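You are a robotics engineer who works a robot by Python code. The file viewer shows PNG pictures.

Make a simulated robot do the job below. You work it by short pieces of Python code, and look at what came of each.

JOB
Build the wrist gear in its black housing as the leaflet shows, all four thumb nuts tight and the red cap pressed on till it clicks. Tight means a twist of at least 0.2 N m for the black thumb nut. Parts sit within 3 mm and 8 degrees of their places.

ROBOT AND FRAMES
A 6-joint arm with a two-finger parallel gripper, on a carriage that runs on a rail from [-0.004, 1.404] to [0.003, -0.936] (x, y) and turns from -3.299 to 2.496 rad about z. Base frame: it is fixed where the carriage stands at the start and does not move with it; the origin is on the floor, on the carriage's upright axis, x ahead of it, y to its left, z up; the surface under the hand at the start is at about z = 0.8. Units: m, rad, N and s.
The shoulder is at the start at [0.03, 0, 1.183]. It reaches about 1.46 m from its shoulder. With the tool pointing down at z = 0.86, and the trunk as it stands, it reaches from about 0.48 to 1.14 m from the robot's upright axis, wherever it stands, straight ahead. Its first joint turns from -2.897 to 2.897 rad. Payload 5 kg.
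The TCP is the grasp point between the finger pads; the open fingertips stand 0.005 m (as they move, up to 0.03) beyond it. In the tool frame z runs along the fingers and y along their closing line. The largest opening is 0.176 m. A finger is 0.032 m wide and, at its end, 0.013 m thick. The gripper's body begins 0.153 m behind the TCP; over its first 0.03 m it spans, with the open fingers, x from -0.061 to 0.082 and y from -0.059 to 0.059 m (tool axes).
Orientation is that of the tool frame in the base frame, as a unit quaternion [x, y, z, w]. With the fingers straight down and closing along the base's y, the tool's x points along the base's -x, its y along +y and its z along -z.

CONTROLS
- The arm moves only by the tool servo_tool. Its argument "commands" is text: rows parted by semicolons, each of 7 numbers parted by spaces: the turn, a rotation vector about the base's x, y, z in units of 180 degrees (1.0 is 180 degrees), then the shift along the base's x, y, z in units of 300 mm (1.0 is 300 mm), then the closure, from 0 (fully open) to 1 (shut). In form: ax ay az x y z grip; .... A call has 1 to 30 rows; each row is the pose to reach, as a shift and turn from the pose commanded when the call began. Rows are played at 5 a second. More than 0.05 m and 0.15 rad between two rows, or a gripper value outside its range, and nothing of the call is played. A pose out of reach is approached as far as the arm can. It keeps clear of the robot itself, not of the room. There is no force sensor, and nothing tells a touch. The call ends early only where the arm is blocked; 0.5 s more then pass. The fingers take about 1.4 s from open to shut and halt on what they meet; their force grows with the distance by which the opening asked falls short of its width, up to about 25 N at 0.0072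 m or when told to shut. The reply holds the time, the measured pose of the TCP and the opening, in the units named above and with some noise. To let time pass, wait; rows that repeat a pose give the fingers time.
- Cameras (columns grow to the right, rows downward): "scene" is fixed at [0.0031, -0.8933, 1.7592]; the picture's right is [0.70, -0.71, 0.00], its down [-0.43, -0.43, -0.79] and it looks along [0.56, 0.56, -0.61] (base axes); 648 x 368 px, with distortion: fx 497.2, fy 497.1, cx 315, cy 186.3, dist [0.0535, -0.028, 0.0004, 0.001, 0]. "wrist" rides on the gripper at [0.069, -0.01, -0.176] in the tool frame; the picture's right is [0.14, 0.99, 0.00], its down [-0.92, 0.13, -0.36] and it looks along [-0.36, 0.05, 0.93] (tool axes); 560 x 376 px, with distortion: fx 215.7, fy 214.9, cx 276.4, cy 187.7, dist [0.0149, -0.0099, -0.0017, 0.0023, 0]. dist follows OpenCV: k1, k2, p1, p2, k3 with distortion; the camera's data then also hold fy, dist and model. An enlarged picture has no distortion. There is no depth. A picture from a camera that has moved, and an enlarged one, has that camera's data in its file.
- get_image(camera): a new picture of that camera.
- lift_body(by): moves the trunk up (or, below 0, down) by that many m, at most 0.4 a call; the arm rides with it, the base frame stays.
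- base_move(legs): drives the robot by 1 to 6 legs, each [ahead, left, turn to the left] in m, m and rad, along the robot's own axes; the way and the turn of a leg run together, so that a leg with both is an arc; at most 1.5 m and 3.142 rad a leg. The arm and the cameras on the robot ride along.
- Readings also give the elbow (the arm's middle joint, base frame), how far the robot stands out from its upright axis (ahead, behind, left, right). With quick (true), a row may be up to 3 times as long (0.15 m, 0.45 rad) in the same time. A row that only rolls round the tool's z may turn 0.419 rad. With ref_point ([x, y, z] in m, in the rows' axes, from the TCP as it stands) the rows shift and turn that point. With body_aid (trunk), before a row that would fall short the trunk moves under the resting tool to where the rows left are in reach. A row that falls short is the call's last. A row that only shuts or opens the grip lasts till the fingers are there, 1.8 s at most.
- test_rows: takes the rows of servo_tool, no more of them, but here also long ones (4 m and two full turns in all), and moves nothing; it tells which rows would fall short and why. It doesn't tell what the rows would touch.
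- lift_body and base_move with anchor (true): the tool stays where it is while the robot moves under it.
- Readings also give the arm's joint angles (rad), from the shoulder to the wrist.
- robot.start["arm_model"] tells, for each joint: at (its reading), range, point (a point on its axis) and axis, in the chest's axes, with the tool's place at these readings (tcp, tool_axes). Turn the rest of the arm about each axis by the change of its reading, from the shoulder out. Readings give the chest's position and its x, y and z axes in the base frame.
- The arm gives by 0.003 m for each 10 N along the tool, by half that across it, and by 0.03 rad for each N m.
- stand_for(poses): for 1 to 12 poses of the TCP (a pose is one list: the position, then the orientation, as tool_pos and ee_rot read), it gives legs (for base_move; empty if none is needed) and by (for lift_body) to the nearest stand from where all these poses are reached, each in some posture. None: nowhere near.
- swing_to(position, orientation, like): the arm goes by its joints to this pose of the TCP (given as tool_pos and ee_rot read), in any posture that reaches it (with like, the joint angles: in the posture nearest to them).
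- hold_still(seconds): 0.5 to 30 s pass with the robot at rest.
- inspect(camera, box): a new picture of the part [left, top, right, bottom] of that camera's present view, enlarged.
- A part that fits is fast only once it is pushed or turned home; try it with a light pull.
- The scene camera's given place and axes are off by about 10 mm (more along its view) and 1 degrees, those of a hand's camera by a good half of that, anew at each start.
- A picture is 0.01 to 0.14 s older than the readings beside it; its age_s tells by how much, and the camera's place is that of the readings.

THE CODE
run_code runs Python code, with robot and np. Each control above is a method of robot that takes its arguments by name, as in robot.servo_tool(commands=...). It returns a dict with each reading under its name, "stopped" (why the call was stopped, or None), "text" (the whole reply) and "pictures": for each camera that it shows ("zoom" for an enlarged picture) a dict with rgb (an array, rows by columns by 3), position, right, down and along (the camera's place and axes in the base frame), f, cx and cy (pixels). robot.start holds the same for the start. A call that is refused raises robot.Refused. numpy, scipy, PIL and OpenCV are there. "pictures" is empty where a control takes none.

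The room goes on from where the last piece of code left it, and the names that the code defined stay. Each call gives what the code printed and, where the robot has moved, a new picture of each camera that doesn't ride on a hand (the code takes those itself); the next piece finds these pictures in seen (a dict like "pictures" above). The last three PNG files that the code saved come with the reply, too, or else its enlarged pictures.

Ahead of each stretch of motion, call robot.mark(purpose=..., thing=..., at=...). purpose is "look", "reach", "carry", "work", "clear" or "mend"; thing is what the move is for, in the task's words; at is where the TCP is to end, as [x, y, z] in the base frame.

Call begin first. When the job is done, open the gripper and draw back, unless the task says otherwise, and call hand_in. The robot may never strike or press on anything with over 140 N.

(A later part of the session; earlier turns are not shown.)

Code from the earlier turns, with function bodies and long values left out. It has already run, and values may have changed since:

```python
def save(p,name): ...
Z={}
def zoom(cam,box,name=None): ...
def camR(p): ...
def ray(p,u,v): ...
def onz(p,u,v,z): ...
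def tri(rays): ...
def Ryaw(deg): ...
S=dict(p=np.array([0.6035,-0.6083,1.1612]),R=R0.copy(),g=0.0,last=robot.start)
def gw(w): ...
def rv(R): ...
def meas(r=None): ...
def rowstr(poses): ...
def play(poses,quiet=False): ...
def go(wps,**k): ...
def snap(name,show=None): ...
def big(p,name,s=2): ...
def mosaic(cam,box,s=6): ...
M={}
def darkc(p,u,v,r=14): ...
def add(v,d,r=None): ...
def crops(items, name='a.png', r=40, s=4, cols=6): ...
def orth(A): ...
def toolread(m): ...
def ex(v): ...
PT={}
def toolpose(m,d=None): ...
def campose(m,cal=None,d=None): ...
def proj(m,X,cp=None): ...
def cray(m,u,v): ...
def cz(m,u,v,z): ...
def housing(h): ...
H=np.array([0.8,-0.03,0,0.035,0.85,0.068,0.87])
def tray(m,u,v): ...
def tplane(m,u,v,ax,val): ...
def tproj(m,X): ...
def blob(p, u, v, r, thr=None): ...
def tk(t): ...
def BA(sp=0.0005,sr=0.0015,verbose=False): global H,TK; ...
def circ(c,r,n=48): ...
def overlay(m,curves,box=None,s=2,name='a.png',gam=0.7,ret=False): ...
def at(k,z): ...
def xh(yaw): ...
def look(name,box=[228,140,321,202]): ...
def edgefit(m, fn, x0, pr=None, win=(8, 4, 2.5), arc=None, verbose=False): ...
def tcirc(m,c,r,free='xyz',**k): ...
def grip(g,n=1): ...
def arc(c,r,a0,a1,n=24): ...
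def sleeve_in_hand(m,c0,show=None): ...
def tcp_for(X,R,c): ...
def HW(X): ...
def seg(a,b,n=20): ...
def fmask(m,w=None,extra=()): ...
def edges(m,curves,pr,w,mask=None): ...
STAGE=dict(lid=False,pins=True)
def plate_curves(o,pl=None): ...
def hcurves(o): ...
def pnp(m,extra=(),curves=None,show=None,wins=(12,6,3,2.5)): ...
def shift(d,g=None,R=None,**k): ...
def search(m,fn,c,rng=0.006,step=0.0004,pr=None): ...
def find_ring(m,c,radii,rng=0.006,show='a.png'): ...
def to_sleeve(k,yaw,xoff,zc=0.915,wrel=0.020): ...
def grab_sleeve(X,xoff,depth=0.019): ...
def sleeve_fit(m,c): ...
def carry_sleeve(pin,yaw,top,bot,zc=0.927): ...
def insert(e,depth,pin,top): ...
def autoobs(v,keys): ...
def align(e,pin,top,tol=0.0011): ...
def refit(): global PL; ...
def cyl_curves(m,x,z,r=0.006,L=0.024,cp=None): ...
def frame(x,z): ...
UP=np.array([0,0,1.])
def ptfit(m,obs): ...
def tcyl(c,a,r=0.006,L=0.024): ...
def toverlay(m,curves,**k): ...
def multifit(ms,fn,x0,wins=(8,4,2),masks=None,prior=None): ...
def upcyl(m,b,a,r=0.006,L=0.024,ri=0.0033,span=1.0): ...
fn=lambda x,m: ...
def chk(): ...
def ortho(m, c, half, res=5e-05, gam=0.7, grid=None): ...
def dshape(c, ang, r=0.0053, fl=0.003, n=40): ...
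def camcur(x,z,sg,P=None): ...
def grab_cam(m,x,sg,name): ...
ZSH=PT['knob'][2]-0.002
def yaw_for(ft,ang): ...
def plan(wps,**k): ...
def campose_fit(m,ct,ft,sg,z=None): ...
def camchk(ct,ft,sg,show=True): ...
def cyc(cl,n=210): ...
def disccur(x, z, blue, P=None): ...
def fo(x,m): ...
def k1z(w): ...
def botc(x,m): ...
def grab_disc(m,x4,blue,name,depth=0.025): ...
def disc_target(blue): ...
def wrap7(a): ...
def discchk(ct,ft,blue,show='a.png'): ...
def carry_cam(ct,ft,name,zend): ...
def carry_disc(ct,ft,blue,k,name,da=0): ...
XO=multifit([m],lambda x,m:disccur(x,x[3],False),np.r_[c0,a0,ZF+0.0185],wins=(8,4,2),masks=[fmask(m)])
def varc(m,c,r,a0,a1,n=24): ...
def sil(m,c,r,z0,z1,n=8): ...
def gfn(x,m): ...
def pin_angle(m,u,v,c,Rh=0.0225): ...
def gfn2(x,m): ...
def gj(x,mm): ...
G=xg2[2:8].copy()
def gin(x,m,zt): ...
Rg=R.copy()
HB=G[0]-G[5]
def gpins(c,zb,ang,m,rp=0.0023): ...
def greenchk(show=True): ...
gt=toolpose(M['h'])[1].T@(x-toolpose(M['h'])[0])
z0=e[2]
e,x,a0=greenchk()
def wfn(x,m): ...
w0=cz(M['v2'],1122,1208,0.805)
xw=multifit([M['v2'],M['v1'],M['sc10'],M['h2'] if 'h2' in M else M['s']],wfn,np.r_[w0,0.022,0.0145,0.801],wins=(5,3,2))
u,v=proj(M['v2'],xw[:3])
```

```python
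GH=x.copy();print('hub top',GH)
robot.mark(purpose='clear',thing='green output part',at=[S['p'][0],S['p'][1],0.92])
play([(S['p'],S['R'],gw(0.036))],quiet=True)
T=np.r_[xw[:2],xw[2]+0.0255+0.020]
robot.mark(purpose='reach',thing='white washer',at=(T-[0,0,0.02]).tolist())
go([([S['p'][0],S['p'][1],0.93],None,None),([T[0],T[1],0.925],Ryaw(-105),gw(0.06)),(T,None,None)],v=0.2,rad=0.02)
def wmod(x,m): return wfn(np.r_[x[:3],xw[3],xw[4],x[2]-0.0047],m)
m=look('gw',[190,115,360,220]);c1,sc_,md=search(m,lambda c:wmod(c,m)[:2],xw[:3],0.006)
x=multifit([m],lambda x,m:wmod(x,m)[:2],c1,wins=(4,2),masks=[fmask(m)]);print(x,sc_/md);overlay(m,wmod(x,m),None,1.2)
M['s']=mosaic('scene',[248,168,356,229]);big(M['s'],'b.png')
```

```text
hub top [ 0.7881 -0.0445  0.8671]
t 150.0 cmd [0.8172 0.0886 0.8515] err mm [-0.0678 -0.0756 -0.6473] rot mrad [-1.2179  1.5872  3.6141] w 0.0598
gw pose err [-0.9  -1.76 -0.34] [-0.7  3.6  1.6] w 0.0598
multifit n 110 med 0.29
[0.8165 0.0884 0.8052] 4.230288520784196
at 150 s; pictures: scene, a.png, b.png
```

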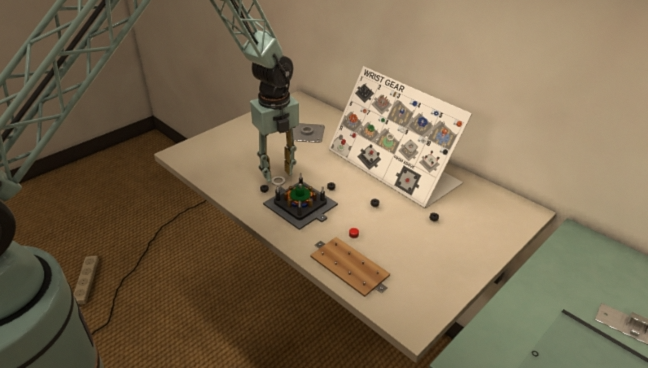

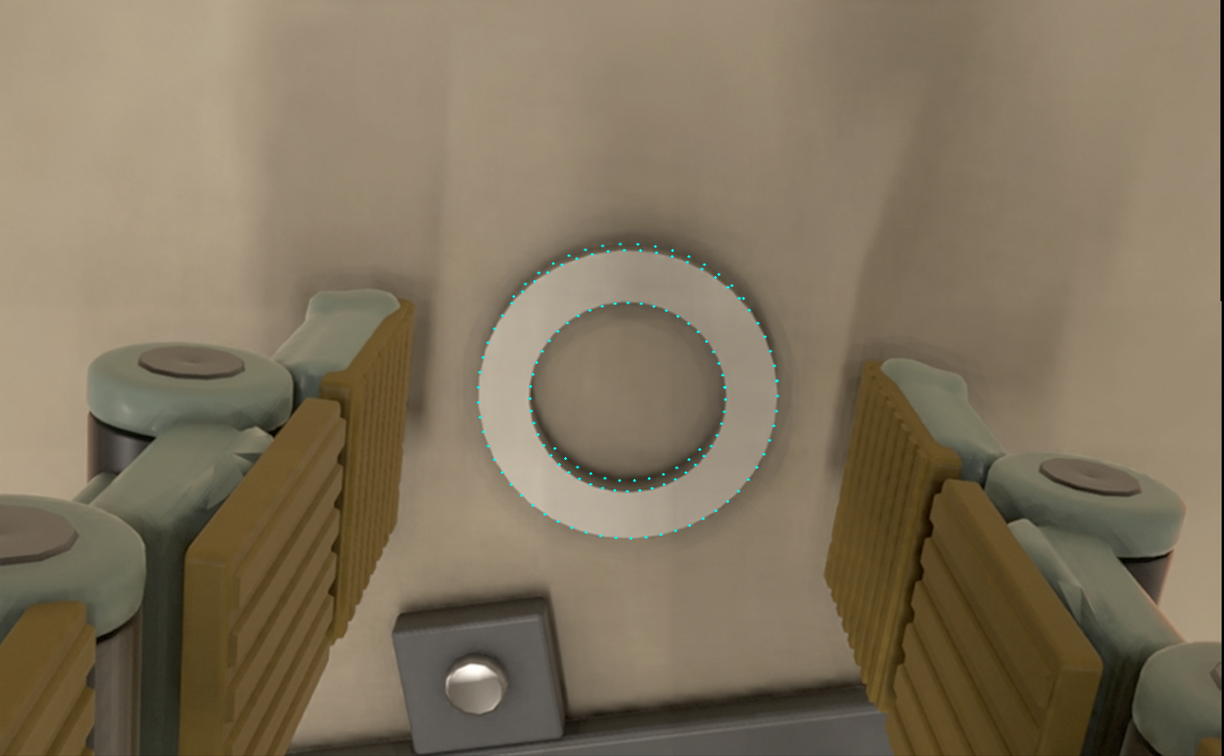

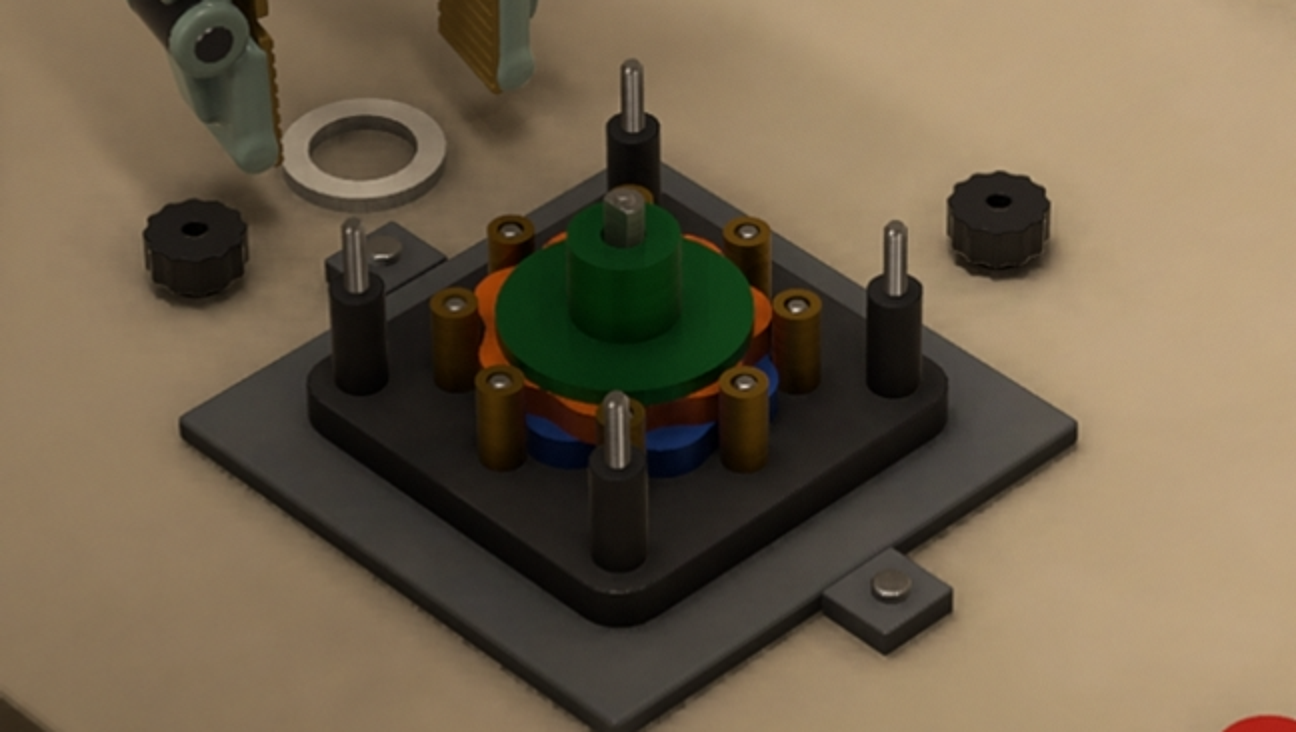

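```python
p,R=toolpose(m);T=np.r_[x[:2],0.8056]-R@[0,0,0.0255]
shift(T-p,v=0.05,g=gw(0.054));grip(1.0)
m=look('g',[200,130,350,215]);p,R=toolpose(m);c1,_,_=search(m,lambda c:wmod(c,m)[:2],x,0.004)
x=multifit([m],lambda x,m:wmod(x,m)[:2],c1,wins=(4,2),masks=[fmask(m)]);wt=R.T@(x-p);print('in hand',wt*1e3)
def washchk(show=True):
    m=look('h',[150,95,400,270]);p,R=pnp(m,extra=[circ(wt,0.025)]);ms=mosaic('scene',[248,150,356,211]);M['s']=ms
    x=multifit([m],lambda x,m:wmod(x,m)[:2],p+R@wt,wins=(5,3,2),masks=[fmask(m)])
    e=x-GH-[0,0,0.0047];print('offset',(e*1e3).round(2),'in hand',(R.T@(x-p)*1e3).round(2))
    if show:
        overlay(m,wmod(x,m)+[circ(GH,G[1],40)],(550,300,950,650),2.4,'a.png',gam=0.6);overlay(ms,wmod(x,ms),(225,130,405,330),4,'b.png',gam=0.6)
    return e
if abs(wt[2]-0.0255)<0.002 and 0.041<m['w']<0.046:
    R=S['R'];T=GH+[0,0,0.0047+0.004]-R@wt-[0.0006,-0.001,0]
    robot.mark(purpose='carry',thing='white washer',at=(T-[0,0,0.025]).tolist())
    go([([S['p'][0],S['p'][1],0.93],None,None),([T[0],T[1],0.93],None,None),(T,None,None)],v=0.16,rad=0.018)
    e=washchk()
```

```text
t 151.4 cmd [0.8175 0.0902 0.8314] err mm [-0.9352  0.4981 -1.3422] rot mrad [0.3693 2.8051 3.6141] w 0.054
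t 152.5 cmd [0.8175 0.0902 0.8314] err mm [-0.9352  0.4981 -1.5422] rot mrad [0.3693 2.8051 3.6141] w 0.0433
g pose err [ 0.96 -1.73  0.51] [-0.2  1.8  4.6] w 0.0433
multifit n 90 med 0.46
in hand [ 0.0055 -0.1507 26.0149]
t 155.2 cmd [ 0.7876 -0.0435  0.9018] err mm [-0.8324  0.4363 -0.8867] rot mrad [-1.2179  1.5872  3.6141] w 0.0433
h pose err [ 0.2   0.47 -0.35] [0.  1.3 2.3] w 0.0433
pnp n 299 med 0.46 d [-0.51 -1.17 -0.19  0.84  1.07  0.76] true-cmd [-0.31 -0.69 -0.54] [0.9 2.3 3. ]
multifit n 86 med 0.31
offset [-0.94  0.3   3.48] in hand [-0.02 -0.11 25.99]
at 155 s; pictures: scene, a.png, b.png
```

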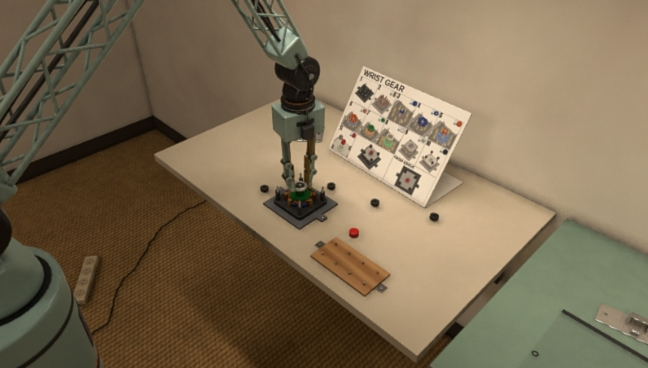

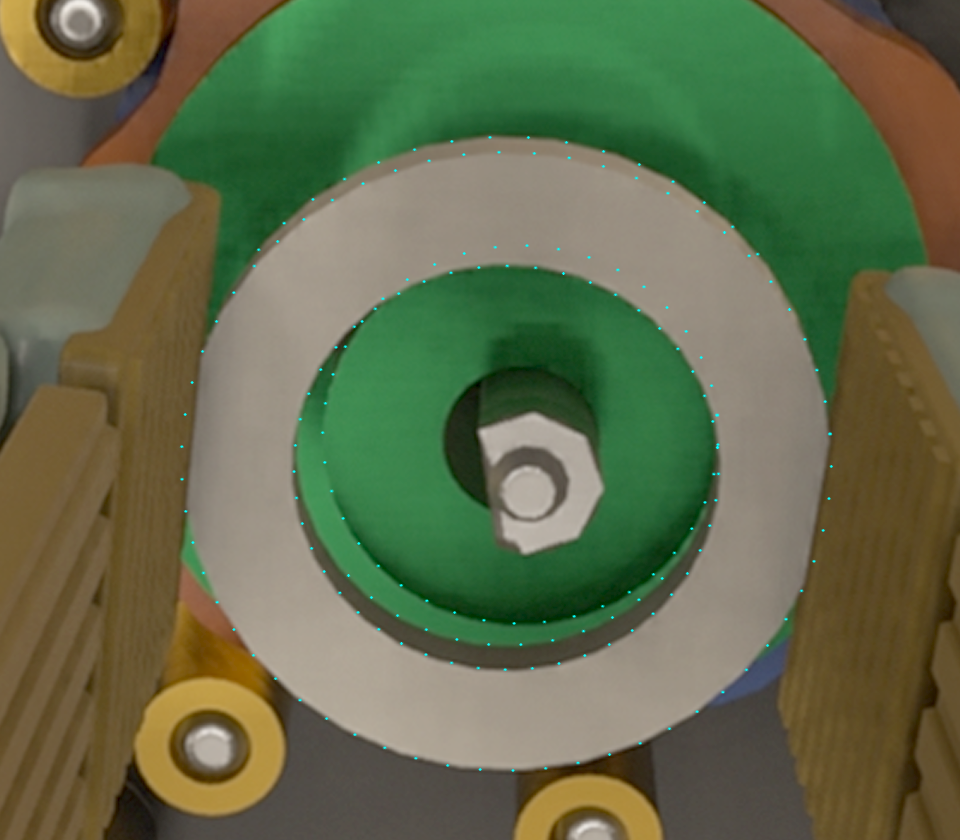

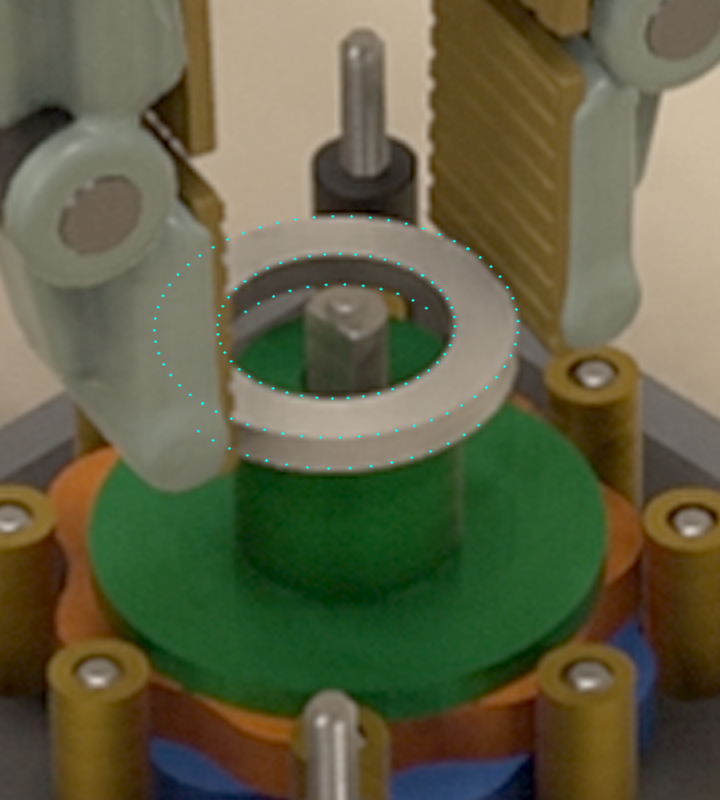

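```python
shift([0.0007,-0.0001,-0.0022],v=0.02);e=washchk()
if np.hypot(*e[:2])<0.0004:
    shift([0,0,-e[2]-0.002],v=0.02);e=washchk()
```

```text
t 155.8 cmd [ 0.7883 -0.0436  0.8996] err mm [-0.9324  1.5363 -0.8867] rot mrad [0.3693 2.8051 3.6141] w 0.0433
h pose err [-1.72 -1.23 -0.68] [2.3 4.1 1.9] w 0.0433
pnp n 300 med 0.44 d [1.02 0.53 0.07 0.35 0.14 0.88] true-cmd [-0.7  -0.7  -0.62] [2.6 4.2 2.7]
multifit n 86 med 0.31
offset [-0.68  0.23  1.17] in hand [-0.02 -0.11 26.03]
at 156 s; pictures: scene, a.png, b.png
```

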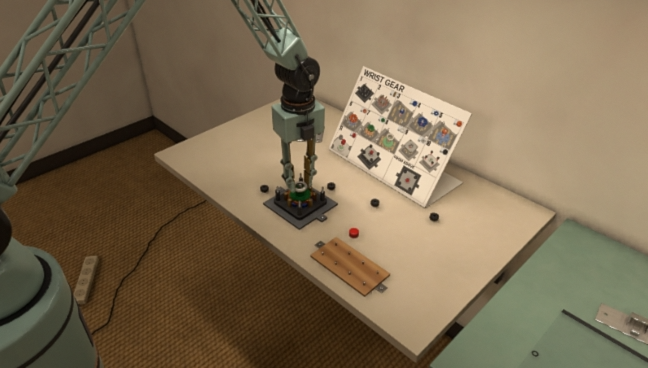

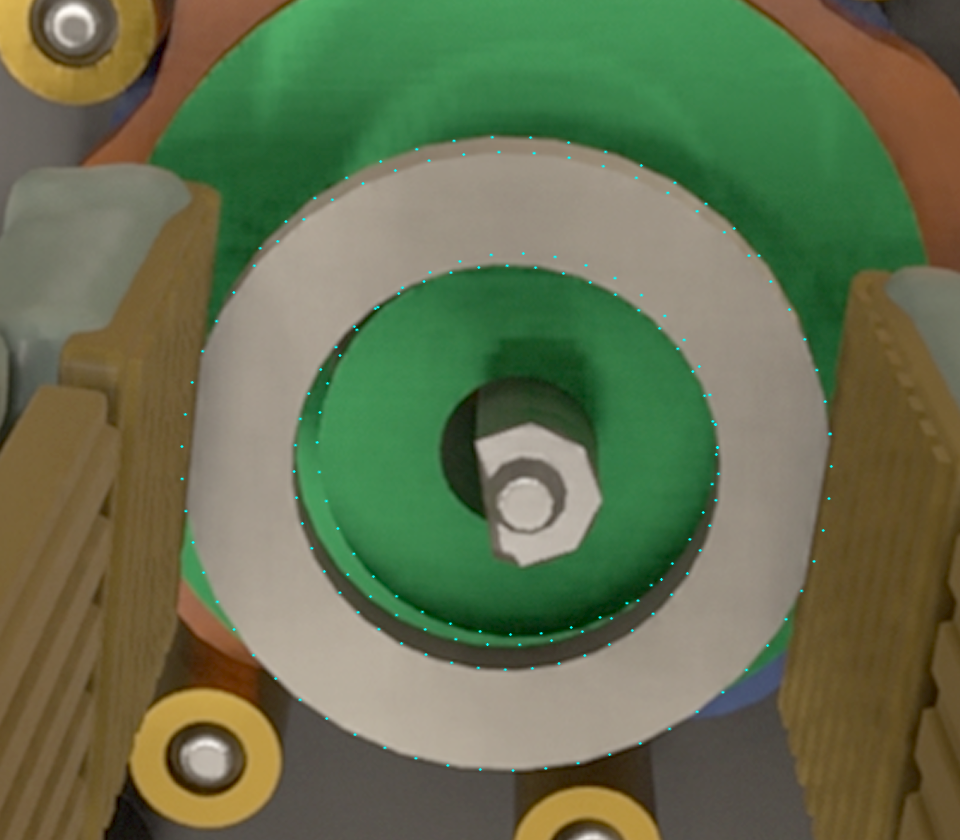

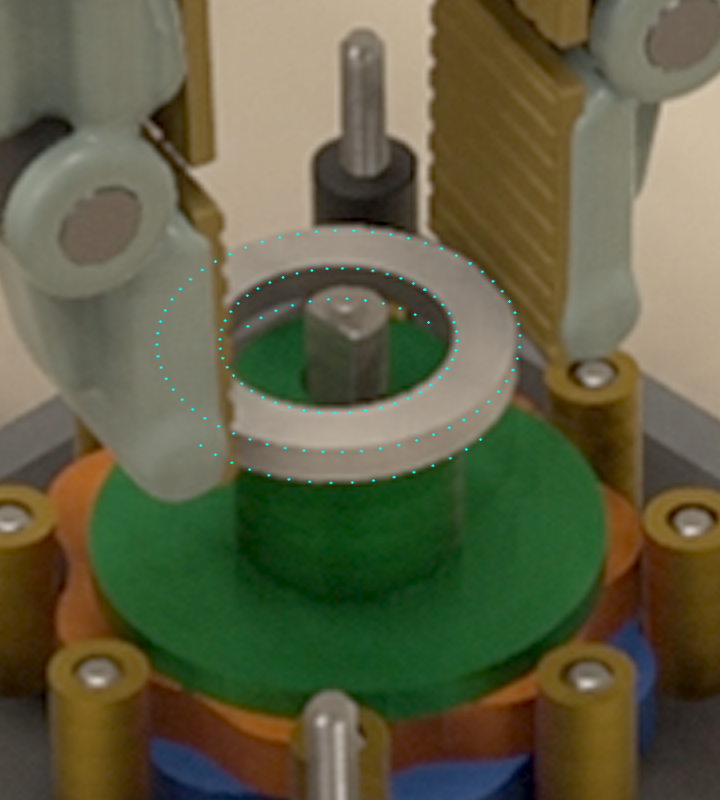

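```python
shift([0.0006,-0.0001,-0.0003],v=0.02);e=washchk()
if np.hypot(*e[:2])<0.00045:
    shift([0,0,-e[2]-0.002],v=0.02);e=washchk()
```

```text
t 156.2 cmd [ 0.7889 -0.0437  0.8993] err mm [-1.3324  0.8363 -1.0867] rot mrad [0.3693 2.8051 3.6141] w 0.0433
h pose err [-1.53 -1.71 -0.47] [0.7 4.3 2.4] w 0.0433
pnp n 297 med 0.47 d [ 0.84  0.45  0.32  1.16 -0.01  0.32] true-cmd [-0.68 -1.25 -0.15] [1.9 4.3 2.8]
multifit n 86 med 0.29
offset [-0.06 -0.42  1.42] in hand [ 0.   -0.11 25.94]
t 156.9 cmd [ 0.7889 -0.0437  0.8959] err mm [-1.5324  0.4363 -0.1688] rot mrad [1.9565 4.023  3.6141] w 0.0433
h pose err [-0.6  -1.11  0.9 ] [1.2 3.2 1.4] w 0.0433
pnp n 300 med 0.44 d [-0.06 -0.24 -0.38  0.93  0.64  0.86] true-cmd [-0.66 -1.34  0.51] [2.2 3.9 2.3]
multifit n 87 med 0.26
offset [-0.02 -0.52 -1.4 ] in hand [-0.01 -0.1  26.01]
at 157 s; pictures: scene, a.png, b.png
```

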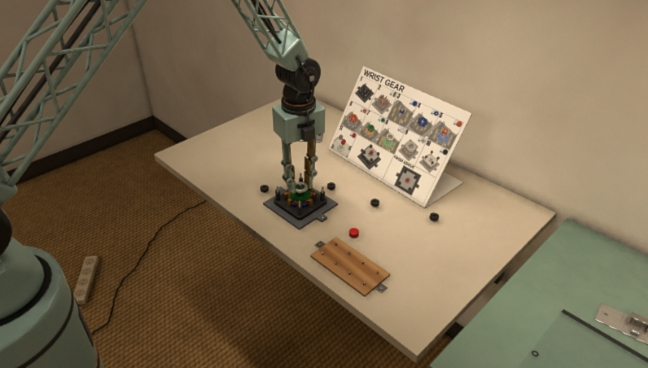

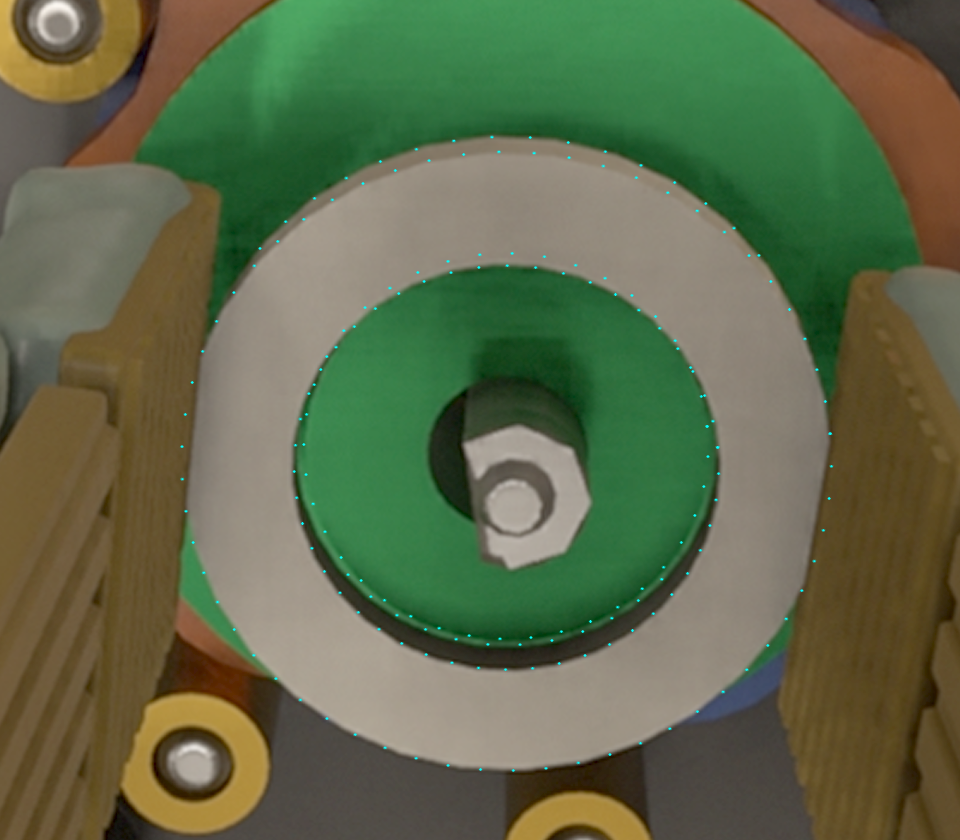

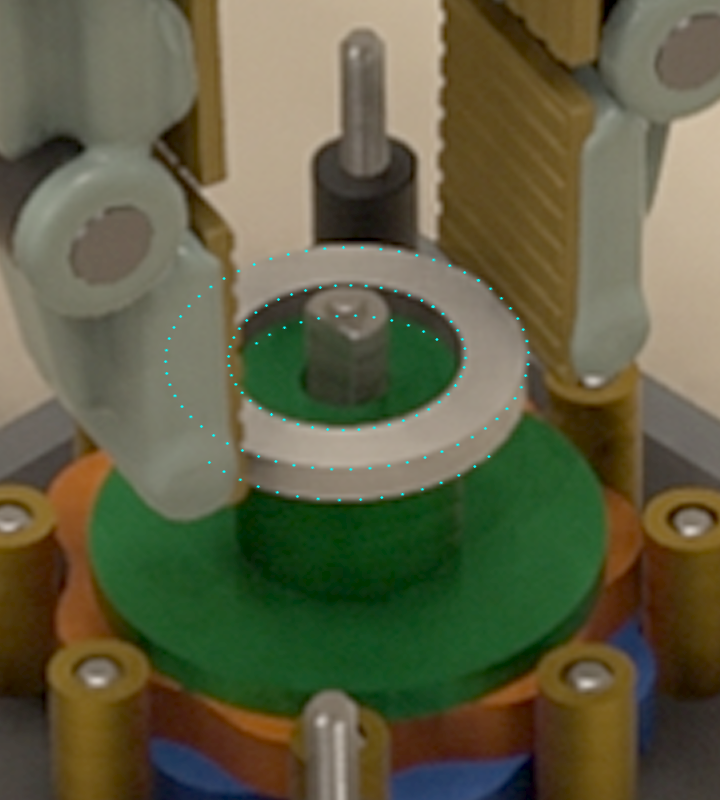

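```python
shift([0,0.0002,-0.004],v=0.02);e=washchk(False)
if e[2]<-0.0043:
    shift([0,0,-0.0213-e[2]],v=0.04);e=washchk()
ml=Z['m']|{'cam':'scene'}
print([cz(ml,u,v,0.805) for u,v in [(277,43),(426,52),(409,132),(254,122)]])
overlay(ml,[],(220,10,470,165),5,'c.png',gam=0.6)
```

```text
t 157.9 cmd [ 0.7889 -0.0435  0.8919] err mm [ 0.1676  0.6363 -0.5688] rot mrad [0.3693 2.8051 3.6141] w 0.0433
h pose err [ 0.36 -1.58 -2.57] [1.  4.8 4.9] w 0.0433
pnp n 306 med 0.48 d [ 0.17  0.34  1.63  0.99 -0.14 -0.62] true-cmd [ 0.53 -1.24 -0.94] [2.  4.7 4.2]
multifit n 78 med 0.28
offset [ 1.15 -0.27 -7.  ] in hand [-0.06 -0.09 26.16]
t 158.9 cmd [ 0.7889 -0.0435  0.8776] err mm [-1.1324 -0.5637 -1.2685] rot mrad [1.5872 1.2179 3.6141] w 0.0433
h pose err [-0.59 -0.4  -0.57] [0.8 2.7 1.9] w 0.0433
pnp n 289 med 0.47 d [ 0.63 -1.56  0.6   0.89  0.43  0.99] true-cmd [ 0.04 -1.96  0.03] [1.6 3.2 2.9]
multifit n 71 med 0.38
offset [  0.72  -0.92 -20.23] in hand [ 0.02 -0.09 26.05]
[array([1.0935, 0.3027, 0.805 ]), array([1.1521, 0.2303, 0.805 ]), array([1.0795, 0.1721, 0.805 ]), array([1.0211, 0.2448, 0.805 ])]
at 159 s; pictures: scene, a.png, b.png, c.png
```

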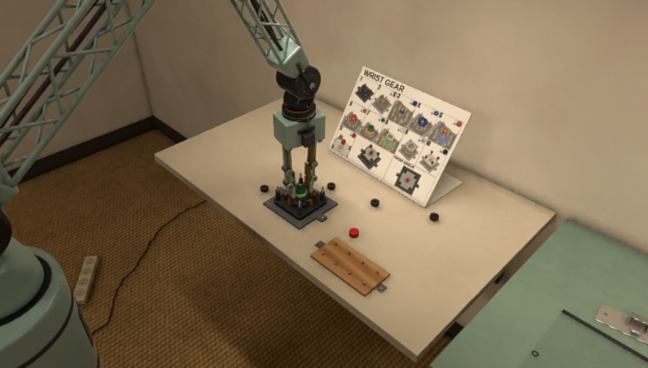

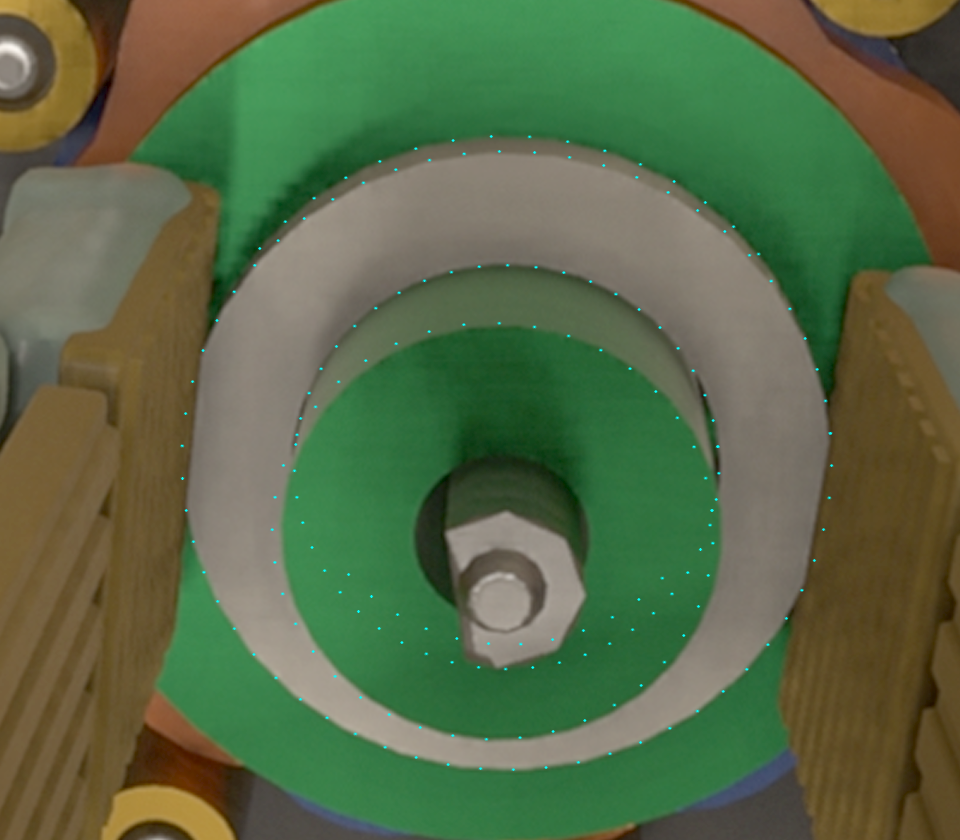

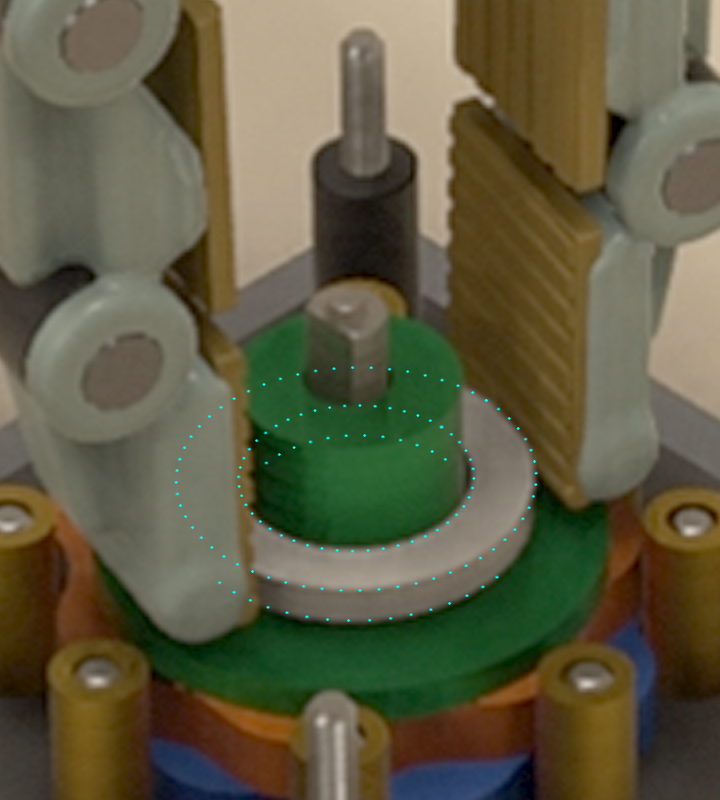

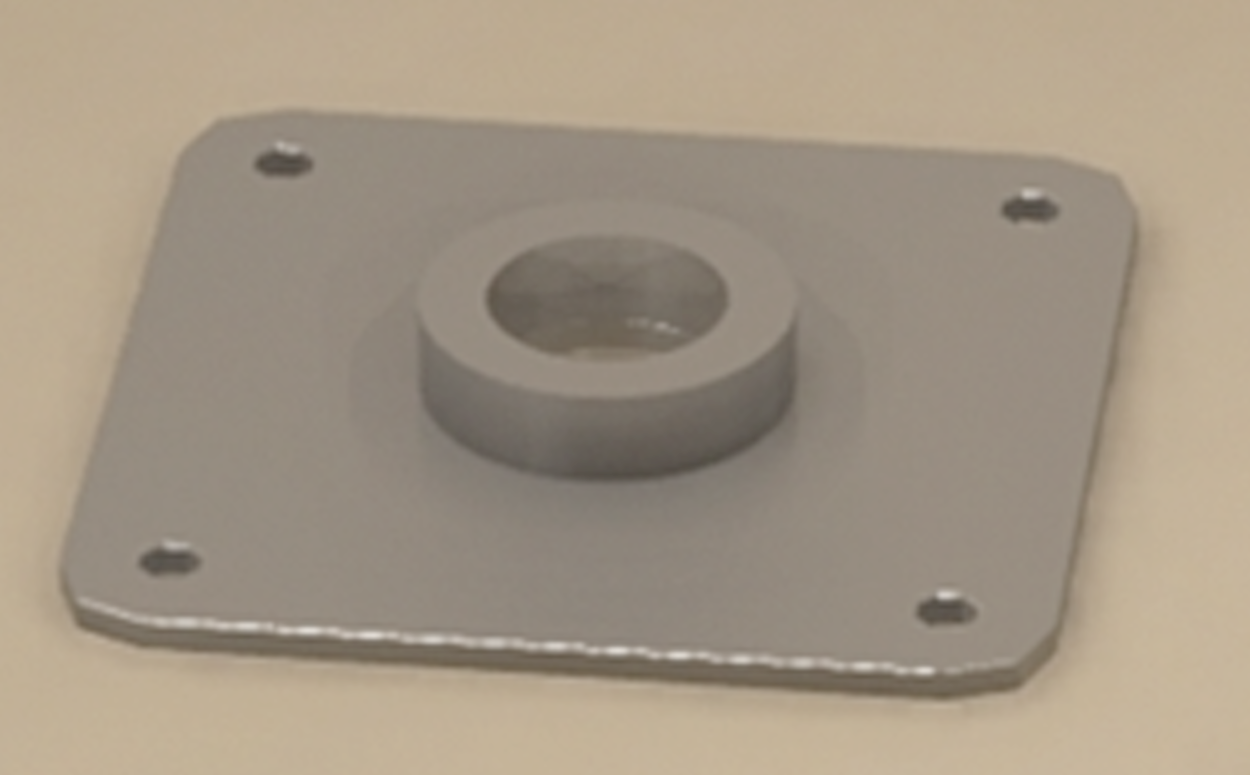

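```python
T=np.array([1.0866,0.2375,0.817+0.030+0.012])
t=robot.test_rows(commands=rowstr([(np.r_[S['p'][:2],0.93],S['R'],.7),(np.r_[T[:2],0.93],Ryaw(-96.5),.7),(T-[0,0,0.025],Ryaw(-96.5),.7)]))['text'];print(t)
if 'every row' in t:
    robot.mark(purpose='clear',thing='white washer',at=[S['p'][0],S['p'][1],0.92])
    play([(S['p'],S['R'],gw(0.050))],quiet=True)
    robot.mark(purpose='reach',thing='lid',at=(T-[0,0,0.022]).tolist())
    r=go([([S['p'][0],S['p'][1],0.93],None,None),([T[0],T[1],0.915],Ryaw(-96.5),gw(0.064)),(T,None,None)],v=0.22,rad=0.022);print(r['text'])
    m=look('gl',[170,95,400,260]);save(m,'a.png')
    M['s']=mosaic('scene',[248,168,356,229]);big(M['s'],'b.png')
```

```text
every row is in reach
t 162.9 cmd [1.0866 0.2375 0.859 ] err mm [-0.1  0.8 -0.1] rot mrad [0.3207 5.6475 0.253 ] w 0.0645
t: 162.9
tool_pos: [1.0865, 0.2383, 0.8589]
ee_rot: [0.746, 0.666, -0.002, -0.002]
grip_width: 0.0645
joint angles: [-0.223, 1.269, 0.0, 0.702, -0.002, 1.176, 1.908]
elbow: [0.6477, 0.1397, 1.3307]
joints allow a turn about the tool's z of: [1.047, -4.887]
trunk travel left (down, up): [-0.15, 0.2]
robot x, y, heading: [0.0013, -0.0059, -0.007]
stands out: [1.15, 0.247, 1.635, 1.166]
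chest position: [-0.0006, 0.0002, 1.1829]
chest axes: [[1.0, 0.0, -0.0001], [0.0, 1.0, 0.0], [0.0001, 0.0, 1.0]]
gl pose err [-0.85  0.32 -0.39] [-4.1  4.9  0.4] w 0.0645
at 163 s; pictures: scene, a.png, b.png
```

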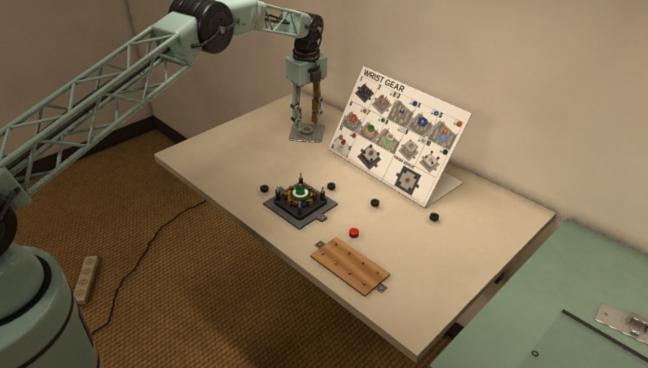

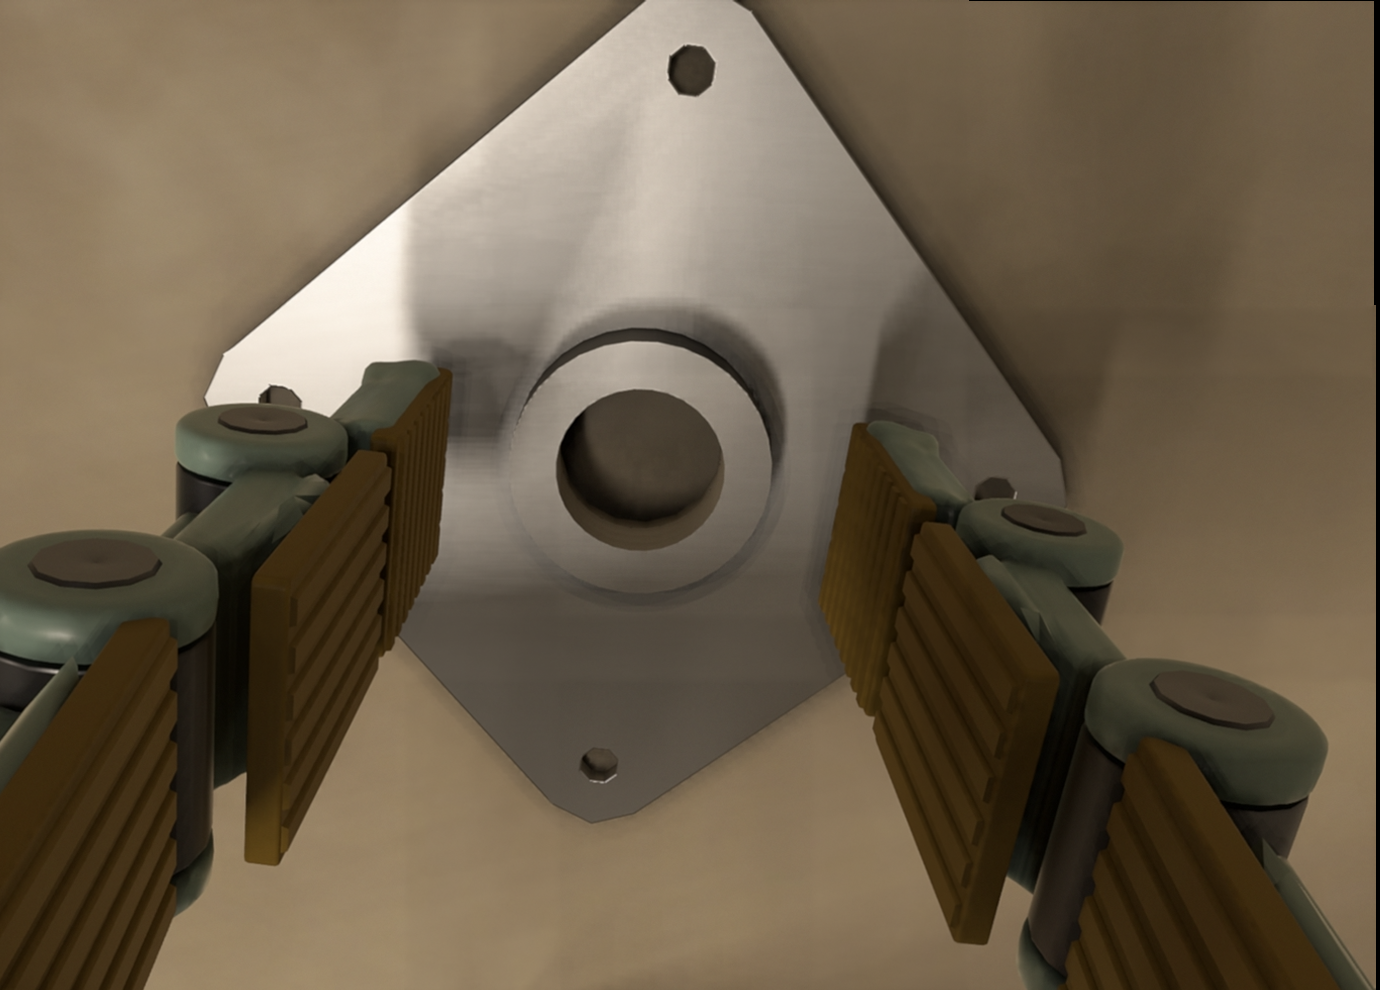

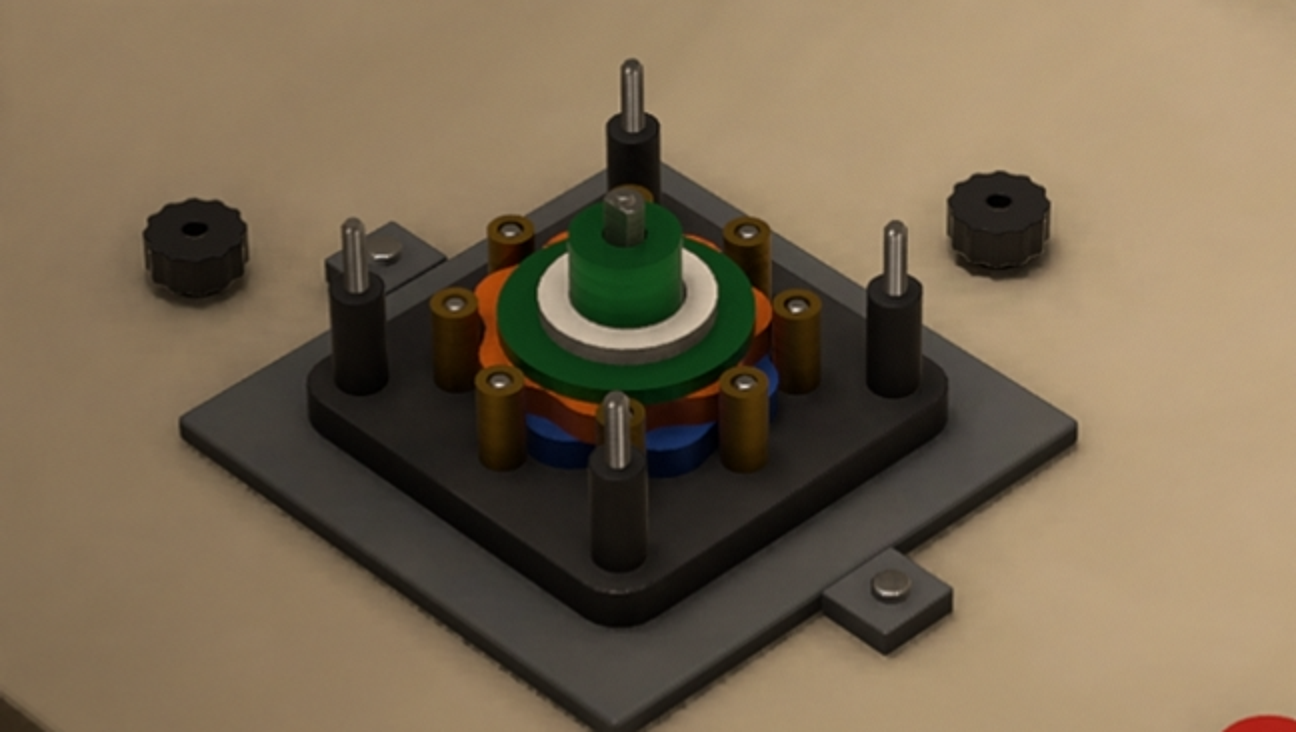

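```python
LD=np.array([0.0570,0.0037,0.012,0.023,0.0145])
def lidcur(x,m,L=None):
    # x: centre xy, z of plate top, angle of a hole, tilt x, tilt y
    a,rh,hb,rb,ri=LD if L is None else L;out=[]
    for k in range(4):
        t=x[3]+k*np.pi/2;out.append(circ([H[5]*np.cos(t),H[5]*np.sin(t),0],rh,20))
        t+=np.pi/4;n=np.array([np.cos(t),np.sin(t),0]);s=np.array([-n[1],n[0],0]);out.append(seg(a*n-0.043*s,a*n+0.043*s,30))
    out+=[circ([0,0,hb],ri,48)];o=campose(m)[0];az=np.degrees(np.arctan2(o[1]-x[1],o[0]-x[0]));out+=[arc([0,0,hb],rb,az-60,az+60),arc([0,0,0],rb,az-45,az+45)]
    tx,ty=(x[4],x[5]) if len(x)>4 else (0,0);Rt=ex([ty,-tx,0]);return [q@Rt.T+x[:3] for q in out]
m=M['gl'];x0=np.r_[1.0866,0.2375,0.805,np.radians(-6.2)]
c1,_,_=search(m,lambda c:lidcur(np.r_[c,x0[3]],m),x0[:3],0.005)
xl=multifit([m],lambda x,m:lidcur(x[:4],m,x[4:]),np.r_[c1,x0[3],LD],wins=(8,4,2),masks=[fmask(m)]);print(xl,np.degrees(xl[3]));LD=xl[4:].copy()
overlay(m,lidcur(xl[:4],m),(150,0,1150,850),1.2,'b.png')
p,R=toolpose(m);T=xl[:3]-R@[0,0,0.0315]
shift(T-p,v=0.06,g=gw(0.058));grip(1.0)
m=look('g',[170,95,400,260]);p,R=toolpose(m);c1,_,_=search(m,lambda c:lidcur(np.r_[c,xl[3]],m),xl[:3],0.004)
x=multifit([m],lidcur,np.r_[c1,xl[3]],wins=(6,3,2),masks=[fmask(m)]);lt=R.T@(x[:3]-p);lf=R.T@np.array([np.cos(x[3]),np.sin(x[3]),0]);ln=R.T@UP;print(lt*1e3,lf,ln);overlay(m,lidcur(x,m),(150,0,1150,850),1.2)
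```

```text
multifit n 142 med 0.25
[ 1.0853  0.2369  0.8045 -0.1076  0.0563  0.0038  0.0119  0.023   0.0147] -6.162686000891204
t 164.2 cmd [1.0863 0.2367 0.8363] err mm [-0.388   0.8612 -2.3495] rot mrad [0.1603 2.8238 0.253 ] w 0.0587
t 165.4 cmd [1.0863 0.2367 0.8363] err mm [-0.488   0.7612 -2.5495] rot mrad [1.6524 4.1555 0.253 ] w 0.0443
g pose err [ 1.25 -1.3  -0.49] [-0.5  4.4  2.1] w 0.0443
multifit n 135 med 0.25
[ 0.1832 -0.1177 31.1979] [ 0.005   1.     -0.0043] [-0.001  -0.0043 -1.    ]
at 165 s; pictures: scene, b.png, a.png
```

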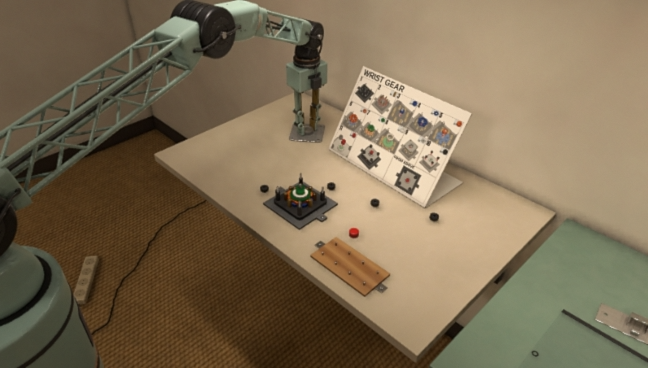

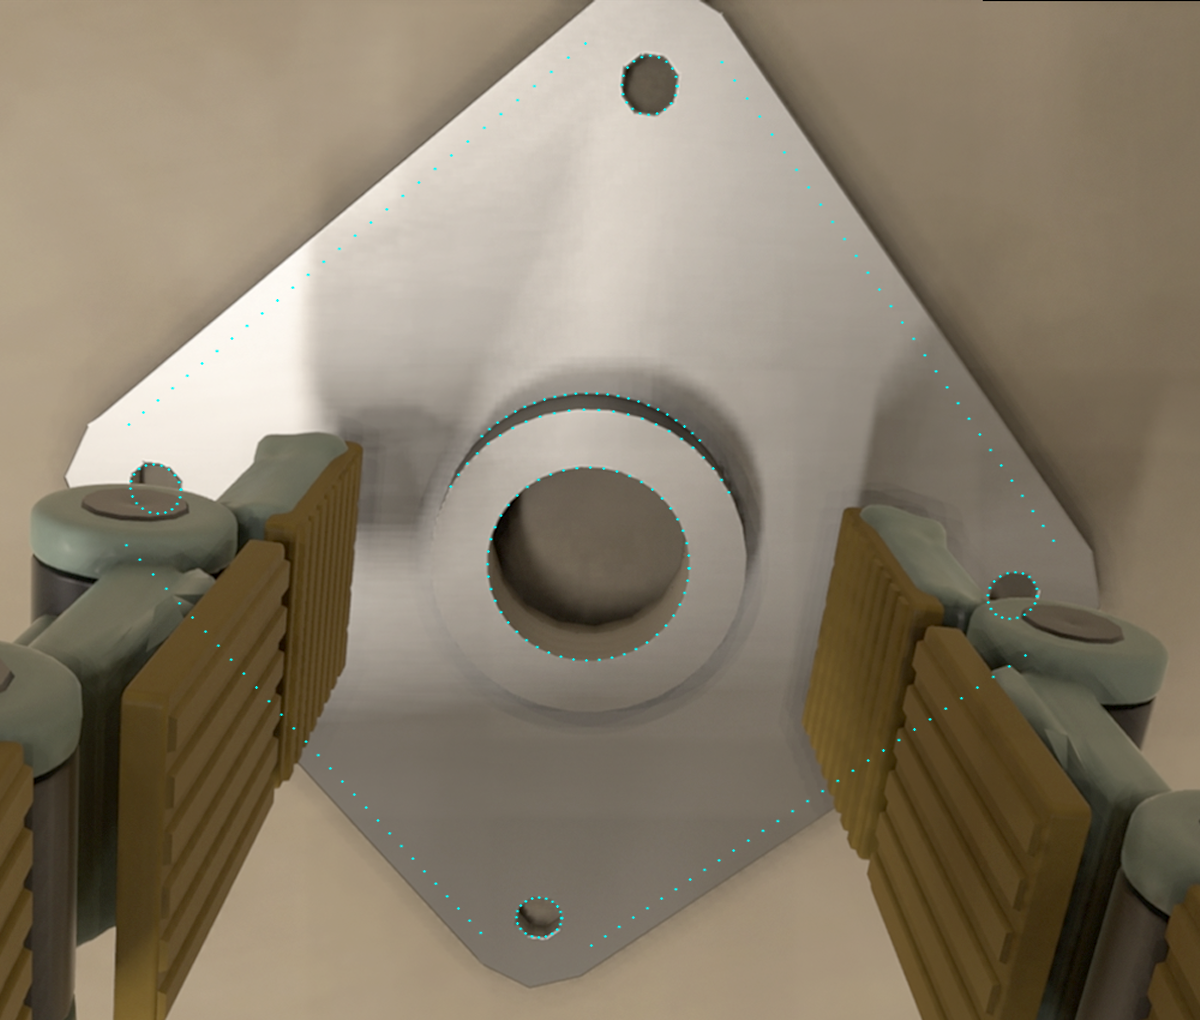

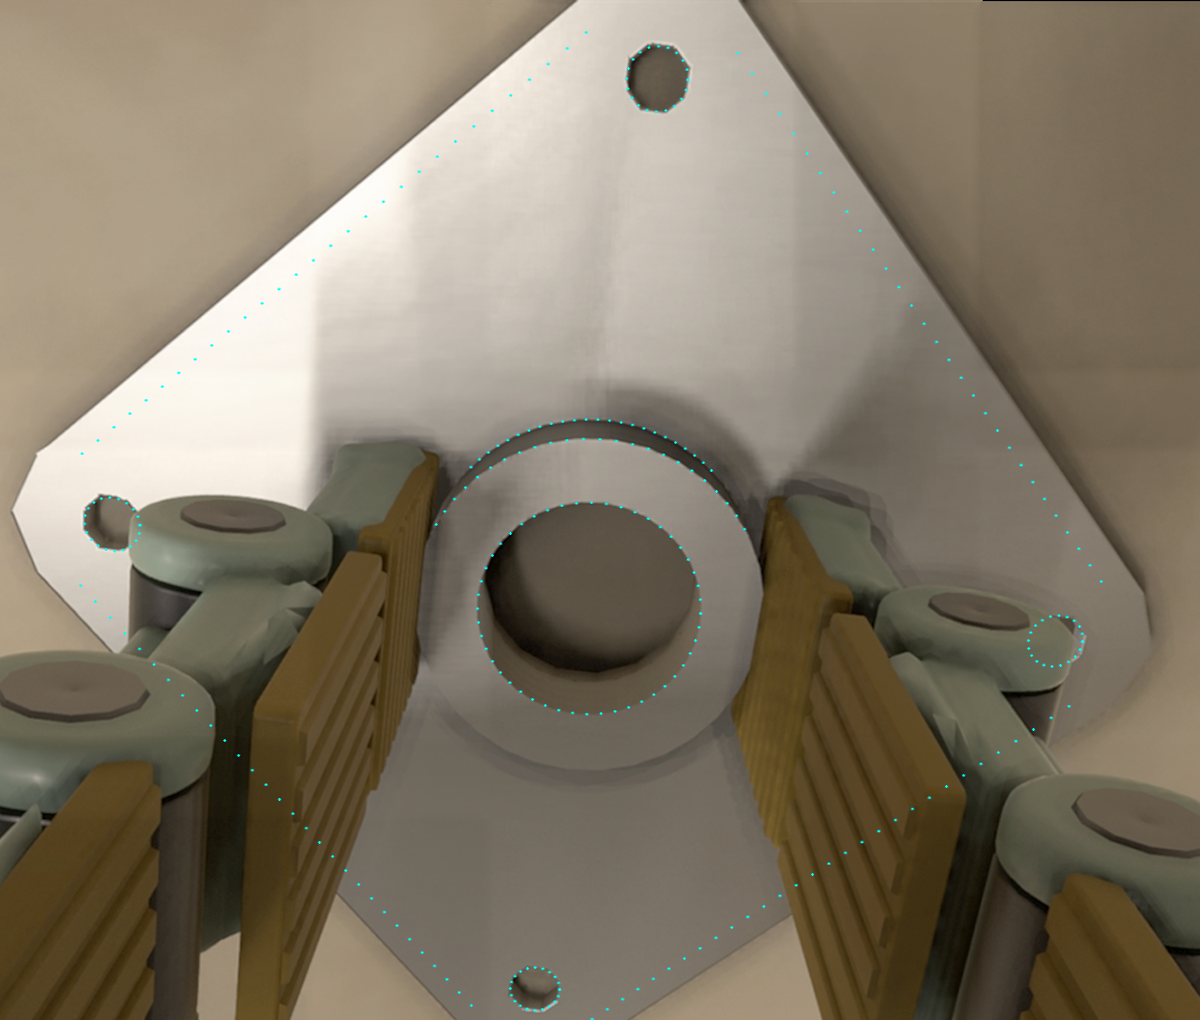

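```python
LD[0]=0.0599;LT=0.0038
yw=yaw_for(lf,H[2]+np.pi/4);R=Ryaw(yw);T=np.r_[H[:2],H[6]+LT+0.004]-R@lt-[0.0003,-0.0009,0];print(yw,T)
robot.mark(purpose='carry',thing='lid',at=(T-[0,0,0.023]).tolist())
go([([S['p'][0],S['p'][1],0.935],None,None),([T[0],T[1],0.935],R,None),(T,None,None)],v=0.18,rad=0.018)
STAGE['lid']=True
def lidchk(show=True):
    m=look('h',[130,75,420,280]);ms=mosaic('scene',[248,160,356,221]);M['s']=ms
    Rt=np.array([lf,np.cross(ln,lf),ln]).T;sq=[lt+Rt@np.array([0.088*np.cos(a),0.088*np.sin(a),h]) for a in np.arange(4)*np.pi/2 for h in (0,-0.004)]
    cur=plate_curves(campose(m)[0])+[circ(PT[k],0.0037,24) for k in ('bH','bH2')]+[circ(PT['knob'],0.0018,24)]*0
    p,R=pnp(m,extra=[sq],curves=cur);f=R@lf;n=R@ln
    x=multifit([m],lidcur,np.r_[p+R@lt,np.arctan2(f[1],f[0]),-n[0],-n[1]],wins=(6,3,2),masks=[fmask(m)])
    e=np.r_[x[:2]-H[:2],x[2]-LT-H[6],x[3]-H[2]-np.pi/4];print('offset',(e[:3]*1e3).round(2),'deg %.2f'%np.degrees(e[3]),'tilt',x[4:].round(4),'in hand',(R.T@(x[:3]-p)*1e3).round(2))
    if show:
        overlay(m,lidcur(x,m)+cur+[circ(PT['t%d'%a],0.0019,12) for a in (45,135,225,315)]+[circ(PT['knob'],0.0018,24)],None,1,'a.png');overlay(ms,lidcur(x,ms),(120,60,520,330),3,'b.png')
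    return e,x
e,x=lidchk()
```

```text
-44.98590352815506 [ 0.7886 -0.0438  0.9084]
t 169.5 cmd [ 0.7886 -0.0438  0.9084] err mm [-0.4741  0.1693 -0.9014] rot mrad [-1.8484  0.7654 -3.3529] w 0.0443
h pose err [-0.02 -1.68 -0.02] [-2.   0.4  0.7] w 0.0443
pnp n 116 med 0.03 d [ 0.3   0.46 -0.29  0.02  0.   -0.51] true-cmd [ 0.28 -1.22 -0.31] [-1.9  0.4  0.2]
multifit n 209 med 0.24
offset [-0.03 -0.4   3.67] deg -0.04 tilt [0.0033 0.0008] in hand [ 0.17 -0.13 31.22]
at 169 s; pictures: scene, a.png, b.png
```

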